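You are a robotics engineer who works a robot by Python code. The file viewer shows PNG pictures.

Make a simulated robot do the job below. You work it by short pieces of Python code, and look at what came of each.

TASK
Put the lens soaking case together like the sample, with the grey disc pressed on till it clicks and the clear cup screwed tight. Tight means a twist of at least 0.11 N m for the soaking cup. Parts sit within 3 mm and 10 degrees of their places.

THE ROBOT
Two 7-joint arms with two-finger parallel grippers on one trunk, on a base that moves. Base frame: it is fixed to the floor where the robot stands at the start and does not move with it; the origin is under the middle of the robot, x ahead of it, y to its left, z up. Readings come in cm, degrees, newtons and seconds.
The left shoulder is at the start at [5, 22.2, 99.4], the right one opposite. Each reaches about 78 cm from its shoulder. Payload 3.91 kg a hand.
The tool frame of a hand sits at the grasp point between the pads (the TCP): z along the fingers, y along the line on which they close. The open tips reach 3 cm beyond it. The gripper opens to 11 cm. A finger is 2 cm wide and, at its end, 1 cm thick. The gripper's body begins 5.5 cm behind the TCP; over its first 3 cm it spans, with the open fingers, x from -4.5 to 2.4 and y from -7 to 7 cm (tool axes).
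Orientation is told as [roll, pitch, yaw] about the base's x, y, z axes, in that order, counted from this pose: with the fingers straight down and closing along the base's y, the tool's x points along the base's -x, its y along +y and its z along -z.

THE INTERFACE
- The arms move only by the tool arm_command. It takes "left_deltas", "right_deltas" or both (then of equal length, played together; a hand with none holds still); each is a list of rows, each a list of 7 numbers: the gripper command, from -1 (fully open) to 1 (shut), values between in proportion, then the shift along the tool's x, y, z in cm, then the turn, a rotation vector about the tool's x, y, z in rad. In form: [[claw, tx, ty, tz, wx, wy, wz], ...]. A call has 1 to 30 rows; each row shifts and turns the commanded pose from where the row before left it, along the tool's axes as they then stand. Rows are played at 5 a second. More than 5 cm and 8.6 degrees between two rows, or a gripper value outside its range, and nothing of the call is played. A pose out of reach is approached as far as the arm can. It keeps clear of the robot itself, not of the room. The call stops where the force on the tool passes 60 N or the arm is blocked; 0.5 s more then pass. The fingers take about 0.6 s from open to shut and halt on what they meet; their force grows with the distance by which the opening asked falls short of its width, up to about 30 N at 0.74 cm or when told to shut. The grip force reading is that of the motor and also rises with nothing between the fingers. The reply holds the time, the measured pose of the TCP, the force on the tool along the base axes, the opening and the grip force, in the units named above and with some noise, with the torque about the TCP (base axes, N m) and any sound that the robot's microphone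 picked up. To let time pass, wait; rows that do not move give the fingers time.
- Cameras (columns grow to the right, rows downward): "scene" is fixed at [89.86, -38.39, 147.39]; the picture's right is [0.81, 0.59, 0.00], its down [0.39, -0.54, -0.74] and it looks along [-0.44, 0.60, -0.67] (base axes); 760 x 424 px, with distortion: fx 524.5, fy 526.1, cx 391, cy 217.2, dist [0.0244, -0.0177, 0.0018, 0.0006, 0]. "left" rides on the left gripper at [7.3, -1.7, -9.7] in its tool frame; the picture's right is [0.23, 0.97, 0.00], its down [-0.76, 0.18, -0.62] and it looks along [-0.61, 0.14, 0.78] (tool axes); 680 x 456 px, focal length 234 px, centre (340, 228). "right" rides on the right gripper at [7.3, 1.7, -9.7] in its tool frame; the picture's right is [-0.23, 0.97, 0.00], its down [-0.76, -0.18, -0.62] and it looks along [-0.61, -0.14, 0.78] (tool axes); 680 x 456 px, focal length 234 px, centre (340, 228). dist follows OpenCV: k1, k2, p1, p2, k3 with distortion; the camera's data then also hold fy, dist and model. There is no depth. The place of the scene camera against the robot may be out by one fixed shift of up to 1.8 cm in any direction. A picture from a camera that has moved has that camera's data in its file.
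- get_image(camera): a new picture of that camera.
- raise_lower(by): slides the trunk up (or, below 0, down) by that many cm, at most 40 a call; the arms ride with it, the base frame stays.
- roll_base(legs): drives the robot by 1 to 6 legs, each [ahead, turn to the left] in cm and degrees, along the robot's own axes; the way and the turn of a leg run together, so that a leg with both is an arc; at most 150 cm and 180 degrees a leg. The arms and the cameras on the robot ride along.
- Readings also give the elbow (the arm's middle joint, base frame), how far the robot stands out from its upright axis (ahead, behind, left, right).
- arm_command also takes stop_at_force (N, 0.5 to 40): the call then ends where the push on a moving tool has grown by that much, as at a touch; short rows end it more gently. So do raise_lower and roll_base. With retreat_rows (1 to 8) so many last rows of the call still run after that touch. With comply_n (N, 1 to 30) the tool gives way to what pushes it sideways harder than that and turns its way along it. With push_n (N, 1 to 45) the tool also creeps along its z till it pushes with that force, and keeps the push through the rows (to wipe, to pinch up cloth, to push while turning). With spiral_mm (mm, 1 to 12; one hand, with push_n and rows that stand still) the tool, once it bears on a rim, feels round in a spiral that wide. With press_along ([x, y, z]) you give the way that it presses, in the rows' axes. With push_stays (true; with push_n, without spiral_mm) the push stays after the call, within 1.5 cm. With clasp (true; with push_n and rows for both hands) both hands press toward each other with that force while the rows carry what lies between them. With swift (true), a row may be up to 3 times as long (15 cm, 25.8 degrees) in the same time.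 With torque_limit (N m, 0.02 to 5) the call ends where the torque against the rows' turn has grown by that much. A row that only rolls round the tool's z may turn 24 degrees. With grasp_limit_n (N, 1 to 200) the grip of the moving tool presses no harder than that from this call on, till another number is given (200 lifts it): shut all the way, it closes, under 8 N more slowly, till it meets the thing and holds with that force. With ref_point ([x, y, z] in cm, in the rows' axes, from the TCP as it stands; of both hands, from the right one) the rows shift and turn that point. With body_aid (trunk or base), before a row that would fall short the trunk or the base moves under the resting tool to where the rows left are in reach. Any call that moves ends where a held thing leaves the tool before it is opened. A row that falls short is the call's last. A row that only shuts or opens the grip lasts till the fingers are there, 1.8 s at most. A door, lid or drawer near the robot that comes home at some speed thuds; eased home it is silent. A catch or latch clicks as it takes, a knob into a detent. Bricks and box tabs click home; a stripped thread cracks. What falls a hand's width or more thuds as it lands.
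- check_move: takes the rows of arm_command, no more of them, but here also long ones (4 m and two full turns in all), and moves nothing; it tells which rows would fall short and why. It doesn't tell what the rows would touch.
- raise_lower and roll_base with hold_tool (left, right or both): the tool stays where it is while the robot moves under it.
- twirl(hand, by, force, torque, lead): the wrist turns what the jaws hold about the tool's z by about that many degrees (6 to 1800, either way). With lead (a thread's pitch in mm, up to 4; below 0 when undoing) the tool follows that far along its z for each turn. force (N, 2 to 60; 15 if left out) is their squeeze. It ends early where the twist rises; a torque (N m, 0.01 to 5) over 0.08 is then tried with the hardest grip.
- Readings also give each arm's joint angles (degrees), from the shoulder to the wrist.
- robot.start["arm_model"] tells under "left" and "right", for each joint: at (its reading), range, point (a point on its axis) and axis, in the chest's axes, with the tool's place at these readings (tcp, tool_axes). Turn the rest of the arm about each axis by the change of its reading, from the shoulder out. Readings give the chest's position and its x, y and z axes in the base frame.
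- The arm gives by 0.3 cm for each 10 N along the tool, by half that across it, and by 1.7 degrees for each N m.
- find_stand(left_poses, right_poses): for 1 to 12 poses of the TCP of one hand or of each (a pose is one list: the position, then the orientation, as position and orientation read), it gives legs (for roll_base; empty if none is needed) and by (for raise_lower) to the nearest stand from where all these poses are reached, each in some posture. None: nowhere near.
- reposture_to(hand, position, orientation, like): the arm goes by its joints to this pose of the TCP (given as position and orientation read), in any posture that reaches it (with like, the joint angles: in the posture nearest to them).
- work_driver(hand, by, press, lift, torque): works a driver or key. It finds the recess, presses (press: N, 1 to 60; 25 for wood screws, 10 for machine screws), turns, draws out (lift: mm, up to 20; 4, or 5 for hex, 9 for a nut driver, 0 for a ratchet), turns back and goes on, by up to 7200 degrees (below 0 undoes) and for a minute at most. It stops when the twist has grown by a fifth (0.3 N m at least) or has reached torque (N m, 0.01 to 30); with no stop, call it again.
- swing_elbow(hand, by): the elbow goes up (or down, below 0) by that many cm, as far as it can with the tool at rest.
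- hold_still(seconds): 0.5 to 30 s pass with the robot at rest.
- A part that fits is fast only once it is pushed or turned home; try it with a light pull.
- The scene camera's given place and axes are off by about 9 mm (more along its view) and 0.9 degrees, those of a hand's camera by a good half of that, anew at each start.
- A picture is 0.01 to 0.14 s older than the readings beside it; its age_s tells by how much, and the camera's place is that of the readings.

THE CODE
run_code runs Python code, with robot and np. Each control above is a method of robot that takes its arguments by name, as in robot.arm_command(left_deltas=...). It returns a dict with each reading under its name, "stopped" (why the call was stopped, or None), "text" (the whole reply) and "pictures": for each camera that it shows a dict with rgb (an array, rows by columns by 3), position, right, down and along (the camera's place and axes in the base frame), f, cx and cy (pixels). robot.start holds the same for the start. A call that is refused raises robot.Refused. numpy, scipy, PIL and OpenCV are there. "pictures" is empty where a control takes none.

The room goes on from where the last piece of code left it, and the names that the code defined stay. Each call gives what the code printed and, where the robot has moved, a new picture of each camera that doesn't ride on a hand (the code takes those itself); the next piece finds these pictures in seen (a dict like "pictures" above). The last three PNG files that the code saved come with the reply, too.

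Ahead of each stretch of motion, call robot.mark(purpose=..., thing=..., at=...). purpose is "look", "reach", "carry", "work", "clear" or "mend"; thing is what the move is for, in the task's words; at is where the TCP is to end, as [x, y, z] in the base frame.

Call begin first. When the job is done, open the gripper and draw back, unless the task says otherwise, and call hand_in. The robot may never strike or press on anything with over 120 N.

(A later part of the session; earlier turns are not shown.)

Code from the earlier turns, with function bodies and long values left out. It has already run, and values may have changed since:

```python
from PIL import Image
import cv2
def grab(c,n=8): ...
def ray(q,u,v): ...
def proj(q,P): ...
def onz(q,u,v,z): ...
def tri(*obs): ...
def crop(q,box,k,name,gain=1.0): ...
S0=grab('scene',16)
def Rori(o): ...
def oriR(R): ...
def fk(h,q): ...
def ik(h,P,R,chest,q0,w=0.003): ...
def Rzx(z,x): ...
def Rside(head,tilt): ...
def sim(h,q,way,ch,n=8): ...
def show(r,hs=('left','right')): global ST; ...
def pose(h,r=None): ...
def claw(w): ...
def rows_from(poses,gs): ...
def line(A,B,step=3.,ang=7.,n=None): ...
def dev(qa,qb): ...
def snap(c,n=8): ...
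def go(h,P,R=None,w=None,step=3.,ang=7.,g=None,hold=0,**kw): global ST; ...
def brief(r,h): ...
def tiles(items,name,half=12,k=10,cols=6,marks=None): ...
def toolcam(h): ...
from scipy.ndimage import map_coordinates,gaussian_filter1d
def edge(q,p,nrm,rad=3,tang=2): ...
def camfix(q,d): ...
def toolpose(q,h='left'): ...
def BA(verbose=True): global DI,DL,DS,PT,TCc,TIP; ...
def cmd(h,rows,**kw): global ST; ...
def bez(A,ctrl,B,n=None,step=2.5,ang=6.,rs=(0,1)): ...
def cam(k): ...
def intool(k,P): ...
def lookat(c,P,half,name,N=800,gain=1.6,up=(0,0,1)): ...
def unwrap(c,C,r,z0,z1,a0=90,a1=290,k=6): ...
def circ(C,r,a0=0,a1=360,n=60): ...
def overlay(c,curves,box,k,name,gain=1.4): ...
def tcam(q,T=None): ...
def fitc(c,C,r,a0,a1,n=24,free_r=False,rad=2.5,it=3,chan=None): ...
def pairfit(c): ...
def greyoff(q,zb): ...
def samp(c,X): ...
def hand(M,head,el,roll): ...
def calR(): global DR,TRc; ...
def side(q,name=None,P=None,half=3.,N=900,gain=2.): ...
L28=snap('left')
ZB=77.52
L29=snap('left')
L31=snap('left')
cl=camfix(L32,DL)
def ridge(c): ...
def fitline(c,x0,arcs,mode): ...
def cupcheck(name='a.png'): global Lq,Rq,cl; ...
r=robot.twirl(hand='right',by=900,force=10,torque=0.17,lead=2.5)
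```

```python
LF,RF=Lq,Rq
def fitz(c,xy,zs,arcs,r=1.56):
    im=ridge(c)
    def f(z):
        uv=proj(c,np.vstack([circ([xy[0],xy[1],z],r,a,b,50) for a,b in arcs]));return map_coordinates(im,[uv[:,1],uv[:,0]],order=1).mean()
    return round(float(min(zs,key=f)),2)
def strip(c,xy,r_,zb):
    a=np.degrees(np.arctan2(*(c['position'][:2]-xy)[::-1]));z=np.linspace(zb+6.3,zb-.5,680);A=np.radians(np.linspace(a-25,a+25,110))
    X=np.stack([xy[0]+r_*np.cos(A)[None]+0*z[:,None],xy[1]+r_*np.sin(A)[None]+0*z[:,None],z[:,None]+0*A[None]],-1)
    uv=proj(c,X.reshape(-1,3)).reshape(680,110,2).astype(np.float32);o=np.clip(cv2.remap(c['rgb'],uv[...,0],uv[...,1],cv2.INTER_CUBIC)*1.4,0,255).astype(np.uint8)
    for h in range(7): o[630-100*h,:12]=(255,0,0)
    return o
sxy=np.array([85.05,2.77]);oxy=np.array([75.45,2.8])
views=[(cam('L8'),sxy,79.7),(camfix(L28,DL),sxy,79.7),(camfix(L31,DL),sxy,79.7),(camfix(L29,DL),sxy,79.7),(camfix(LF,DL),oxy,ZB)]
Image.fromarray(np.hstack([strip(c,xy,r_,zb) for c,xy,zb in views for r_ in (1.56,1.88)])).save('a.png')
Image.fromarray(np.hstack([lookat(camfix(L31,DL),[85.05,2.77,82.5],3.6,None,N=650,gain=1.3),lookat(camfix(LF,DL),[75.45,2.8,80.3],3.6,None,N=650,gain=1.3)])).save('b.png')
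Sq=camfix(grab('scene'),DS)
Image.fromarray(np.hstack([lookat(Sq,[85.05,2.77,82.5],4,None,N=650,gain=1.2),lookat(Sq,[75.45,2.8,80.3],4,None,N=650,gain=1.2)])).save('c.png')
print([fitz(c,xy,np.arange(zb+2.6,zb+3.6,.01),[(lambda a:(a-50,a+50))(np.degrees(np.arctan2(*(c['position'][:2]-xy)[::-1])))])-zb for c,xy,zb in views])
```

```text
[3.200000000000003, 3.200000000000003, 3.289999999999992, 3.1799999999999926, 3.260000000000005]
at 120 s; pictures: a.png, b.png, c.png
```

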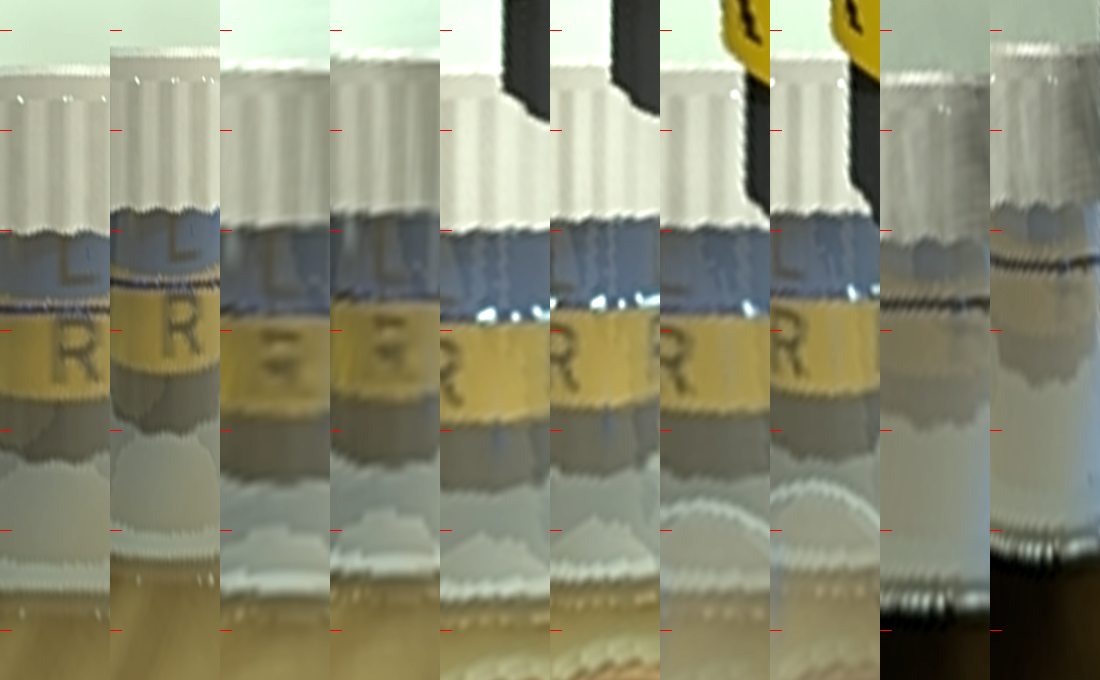

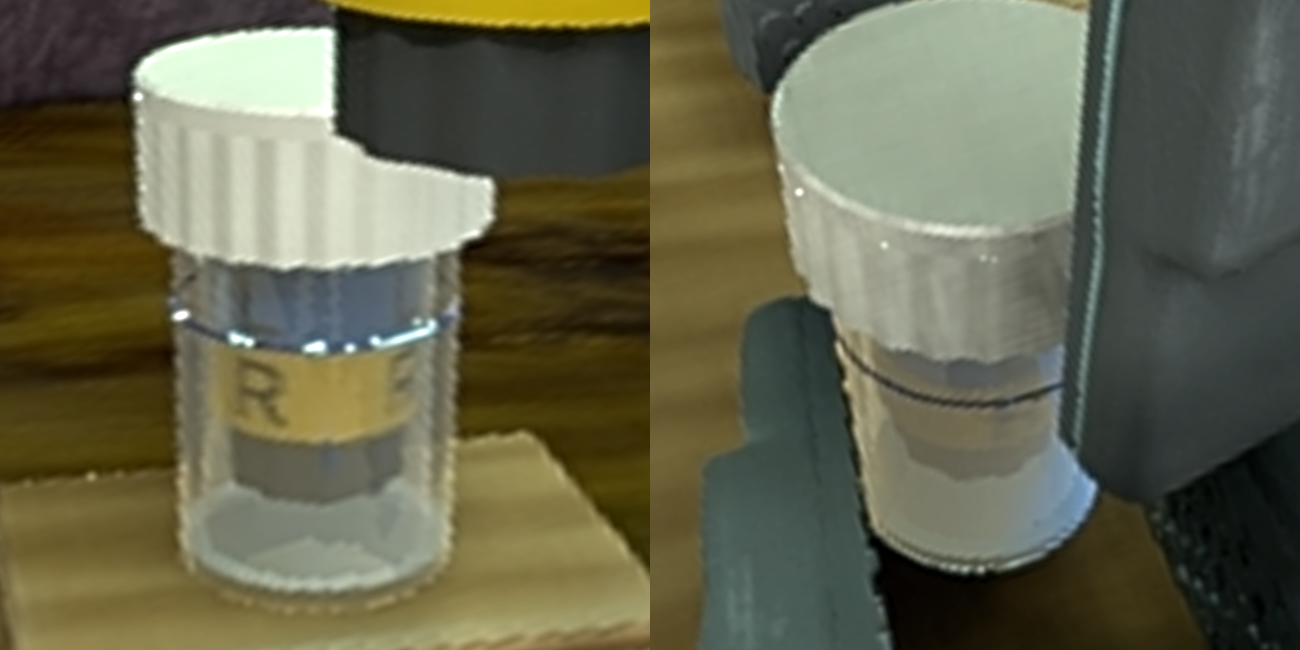

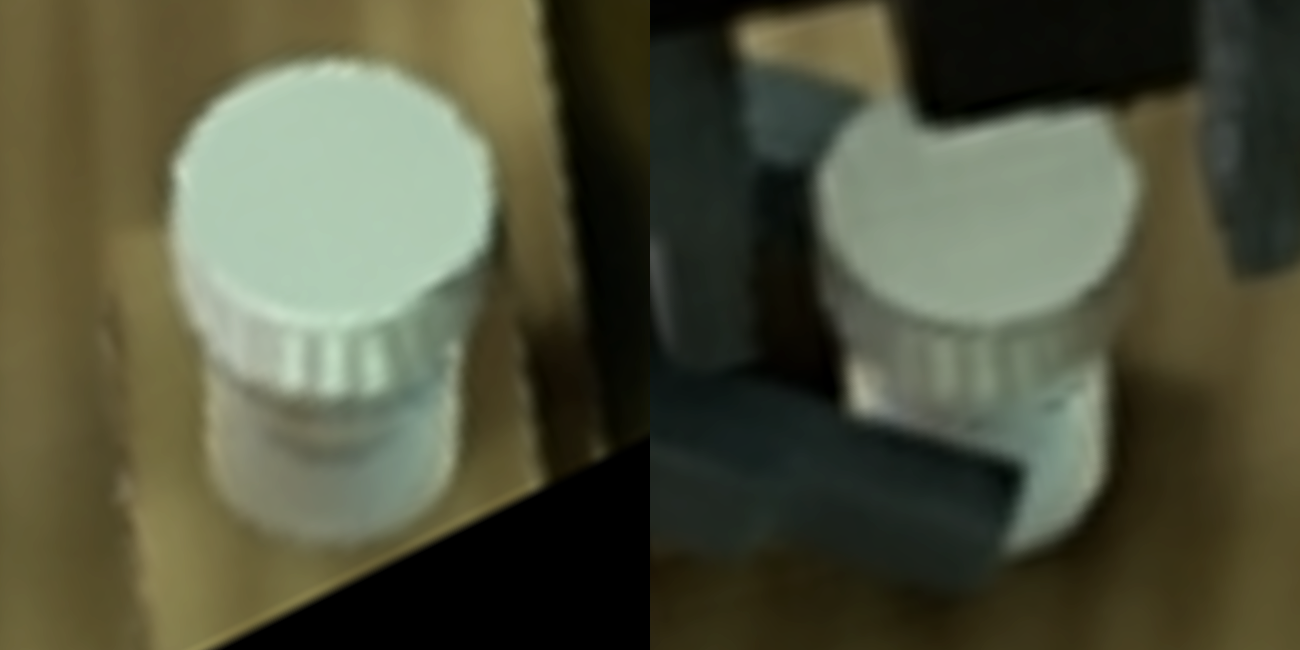

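```python
PL,RL=pose('left');PR,RR=pose('right')
EL=PL-6*RL[:,2]+[0,2,4];ER=PR+[0,-5,14]
pl=bez((PL,RL),[PL-6*RL[:,2]],(EL,RL),n=7);pl=[pl[0]]*3+pl
pr=bez((PR,RR),[PR+[0,0,7],PR+[0,0,11]],(ER,RR),n=10)
rl=rows_from(pl,[claw(6)]*30);rr=rows_from(pr,[claw(6.5)]*30)
t=robot.check_move(left_deltas=rl,right_deltas=rr)['text'];print(t)
assert 'every row' in t
robot.mark(purpose='clear',thing='lens soaking case',at=[float(x) for x in ER])
r=robot.arm_command(left_deltas=rl,right_deltas=rr);ST=r;brief(r,'left');brief(r,'right')
LE=snap('left');SE=grab('scene');cl=camfix(LE,DL)
crop(LE,(0,0,680,456),2,'a.png')
Image.fromarray(np.hstack([lookat(camfix(SE,DS),p,4,None,N=600,gain=1.2) for p in ([85.05,2.77,82.5],[75.45,2.8,80.3])])).save('b.png')
Image.fromarray(np.vstack([S0['rgb'][270:,420:],SE['rgb'][270:,420:]])).resize((1020,924),Image.BICUBIC).save('c.png')
```

```text
every row is in reach
t 122.8 left [67.59, 3.85, 85.41] [-0.6, 74.7, -172.4] F [-0.3, -0.9, 0.2] M [0.0, -0.01, 0.0] w 5.99 0.0 q [-1.7, 23.9, -54.3, 120.5, -56.1, -66.0, -108.1] el [31.93, 24.01, 87.55]
   left joints allow a turn about the tool's z of [140.0, -40.0]
   right joints allow a turn about the tool's z of [240.0, -120.0]
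t 122.8 right [75.33, -2.28, 99.14] [0.2, -0.5, -60.2] F [-0.6, -1.0, -0.4] M [0.01, -0.02, -0.03] w 6.45 0.0 q [105.8, 5.4, -106.9, 78.0, -71.5, 79.0, -45.9] el [65.48, -28.77, 123.12]
   left joints allow a turn about the tool's z of [140.0, -40.0]
   right joints allow a turn about the tool's z of [240.0, -120.0]
at 123 s; pictures: scene, a.png, b.png, c.png
```

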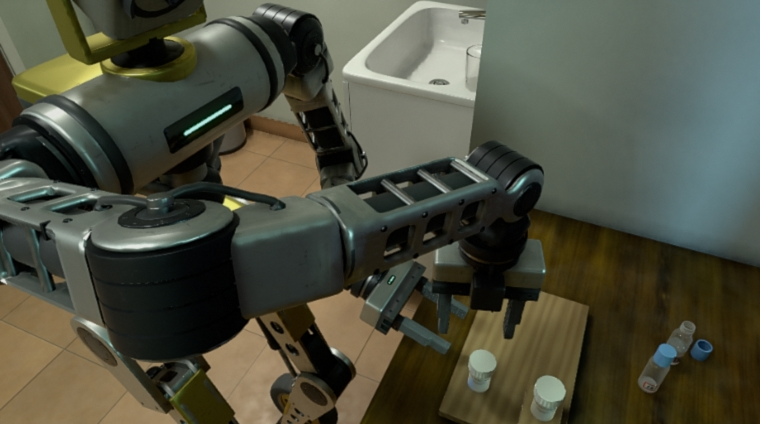

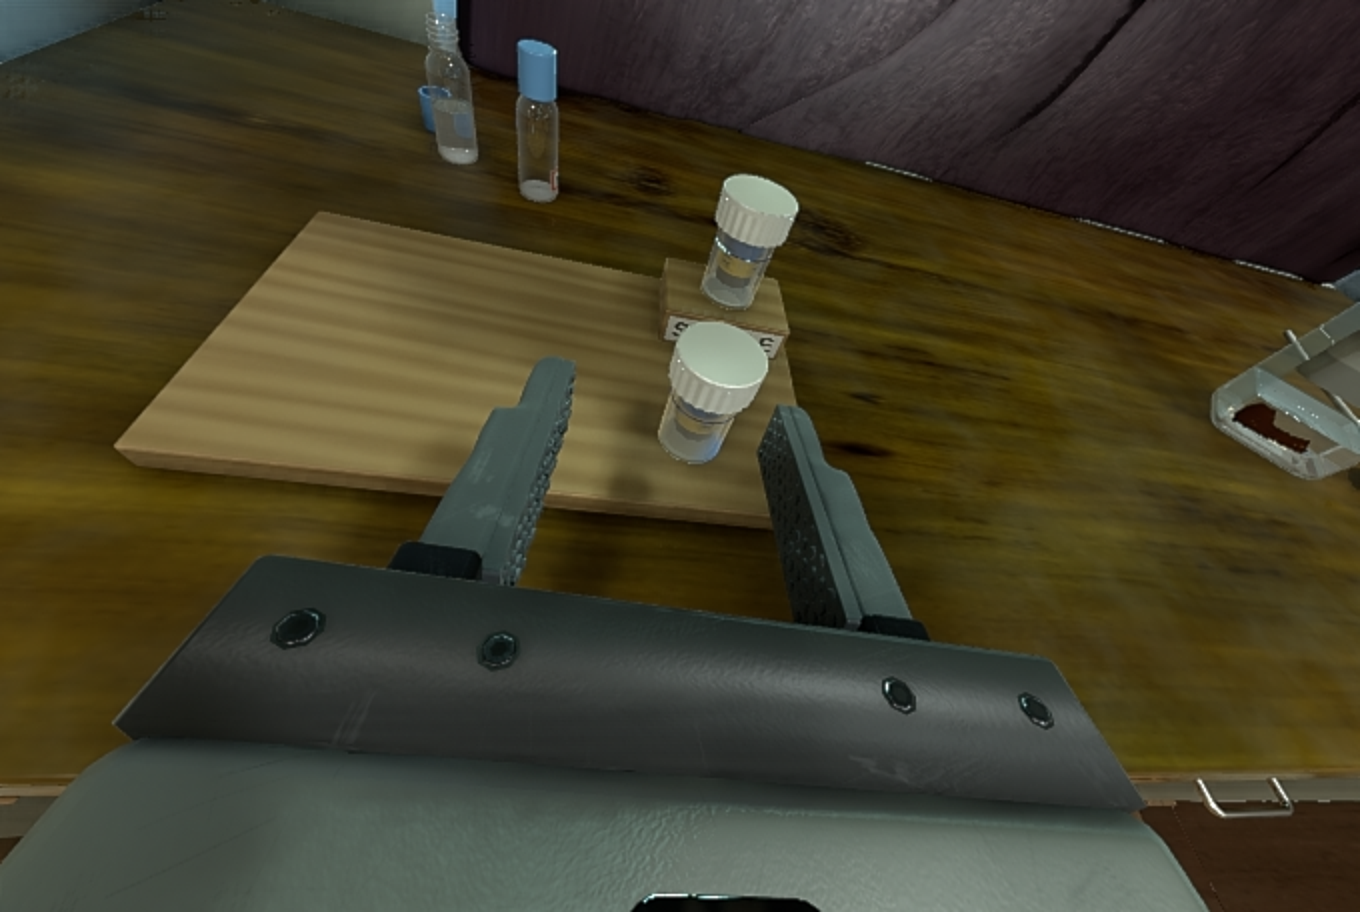

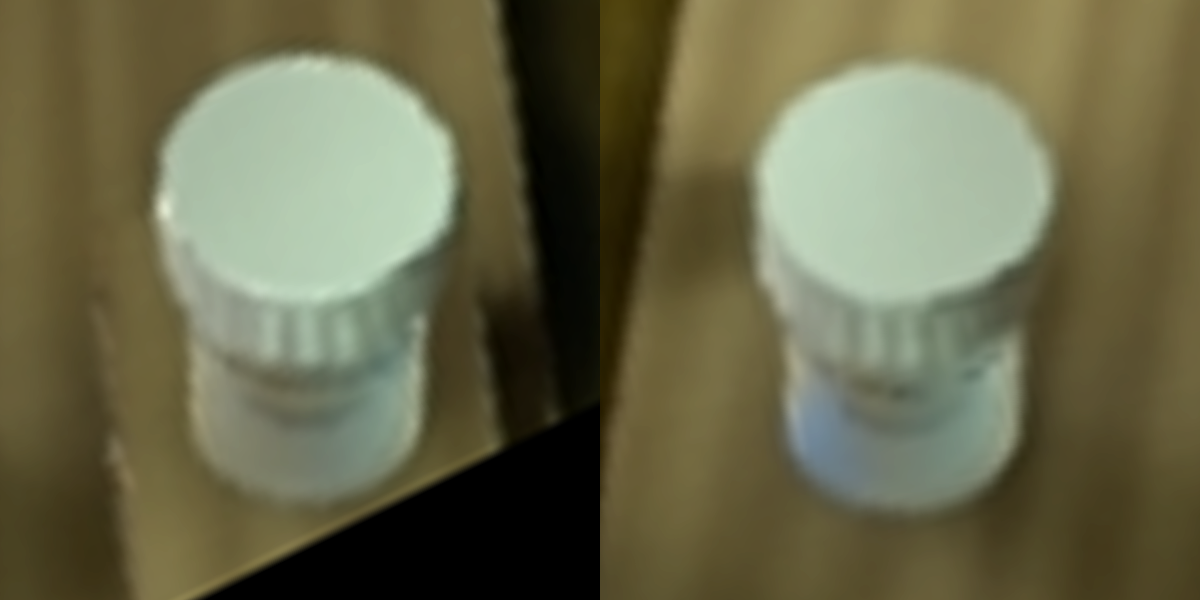

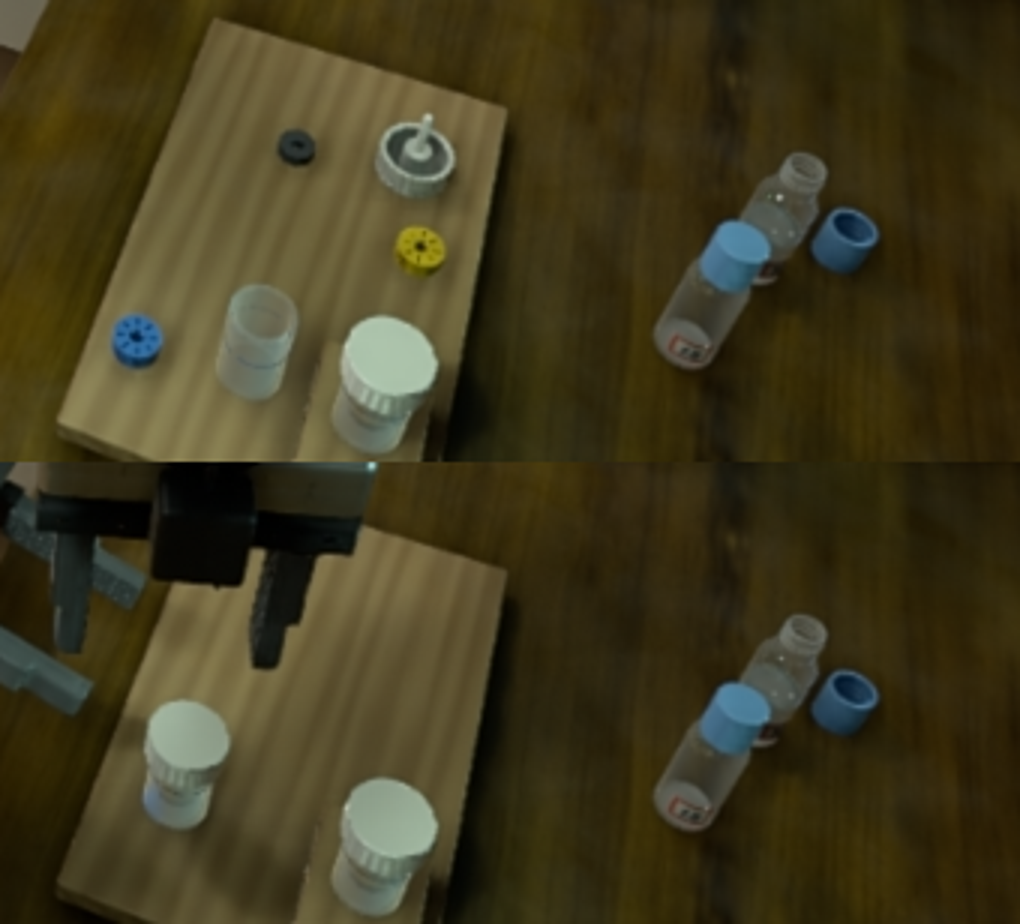

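Request:
hand_in()

```text
Handed in.
```

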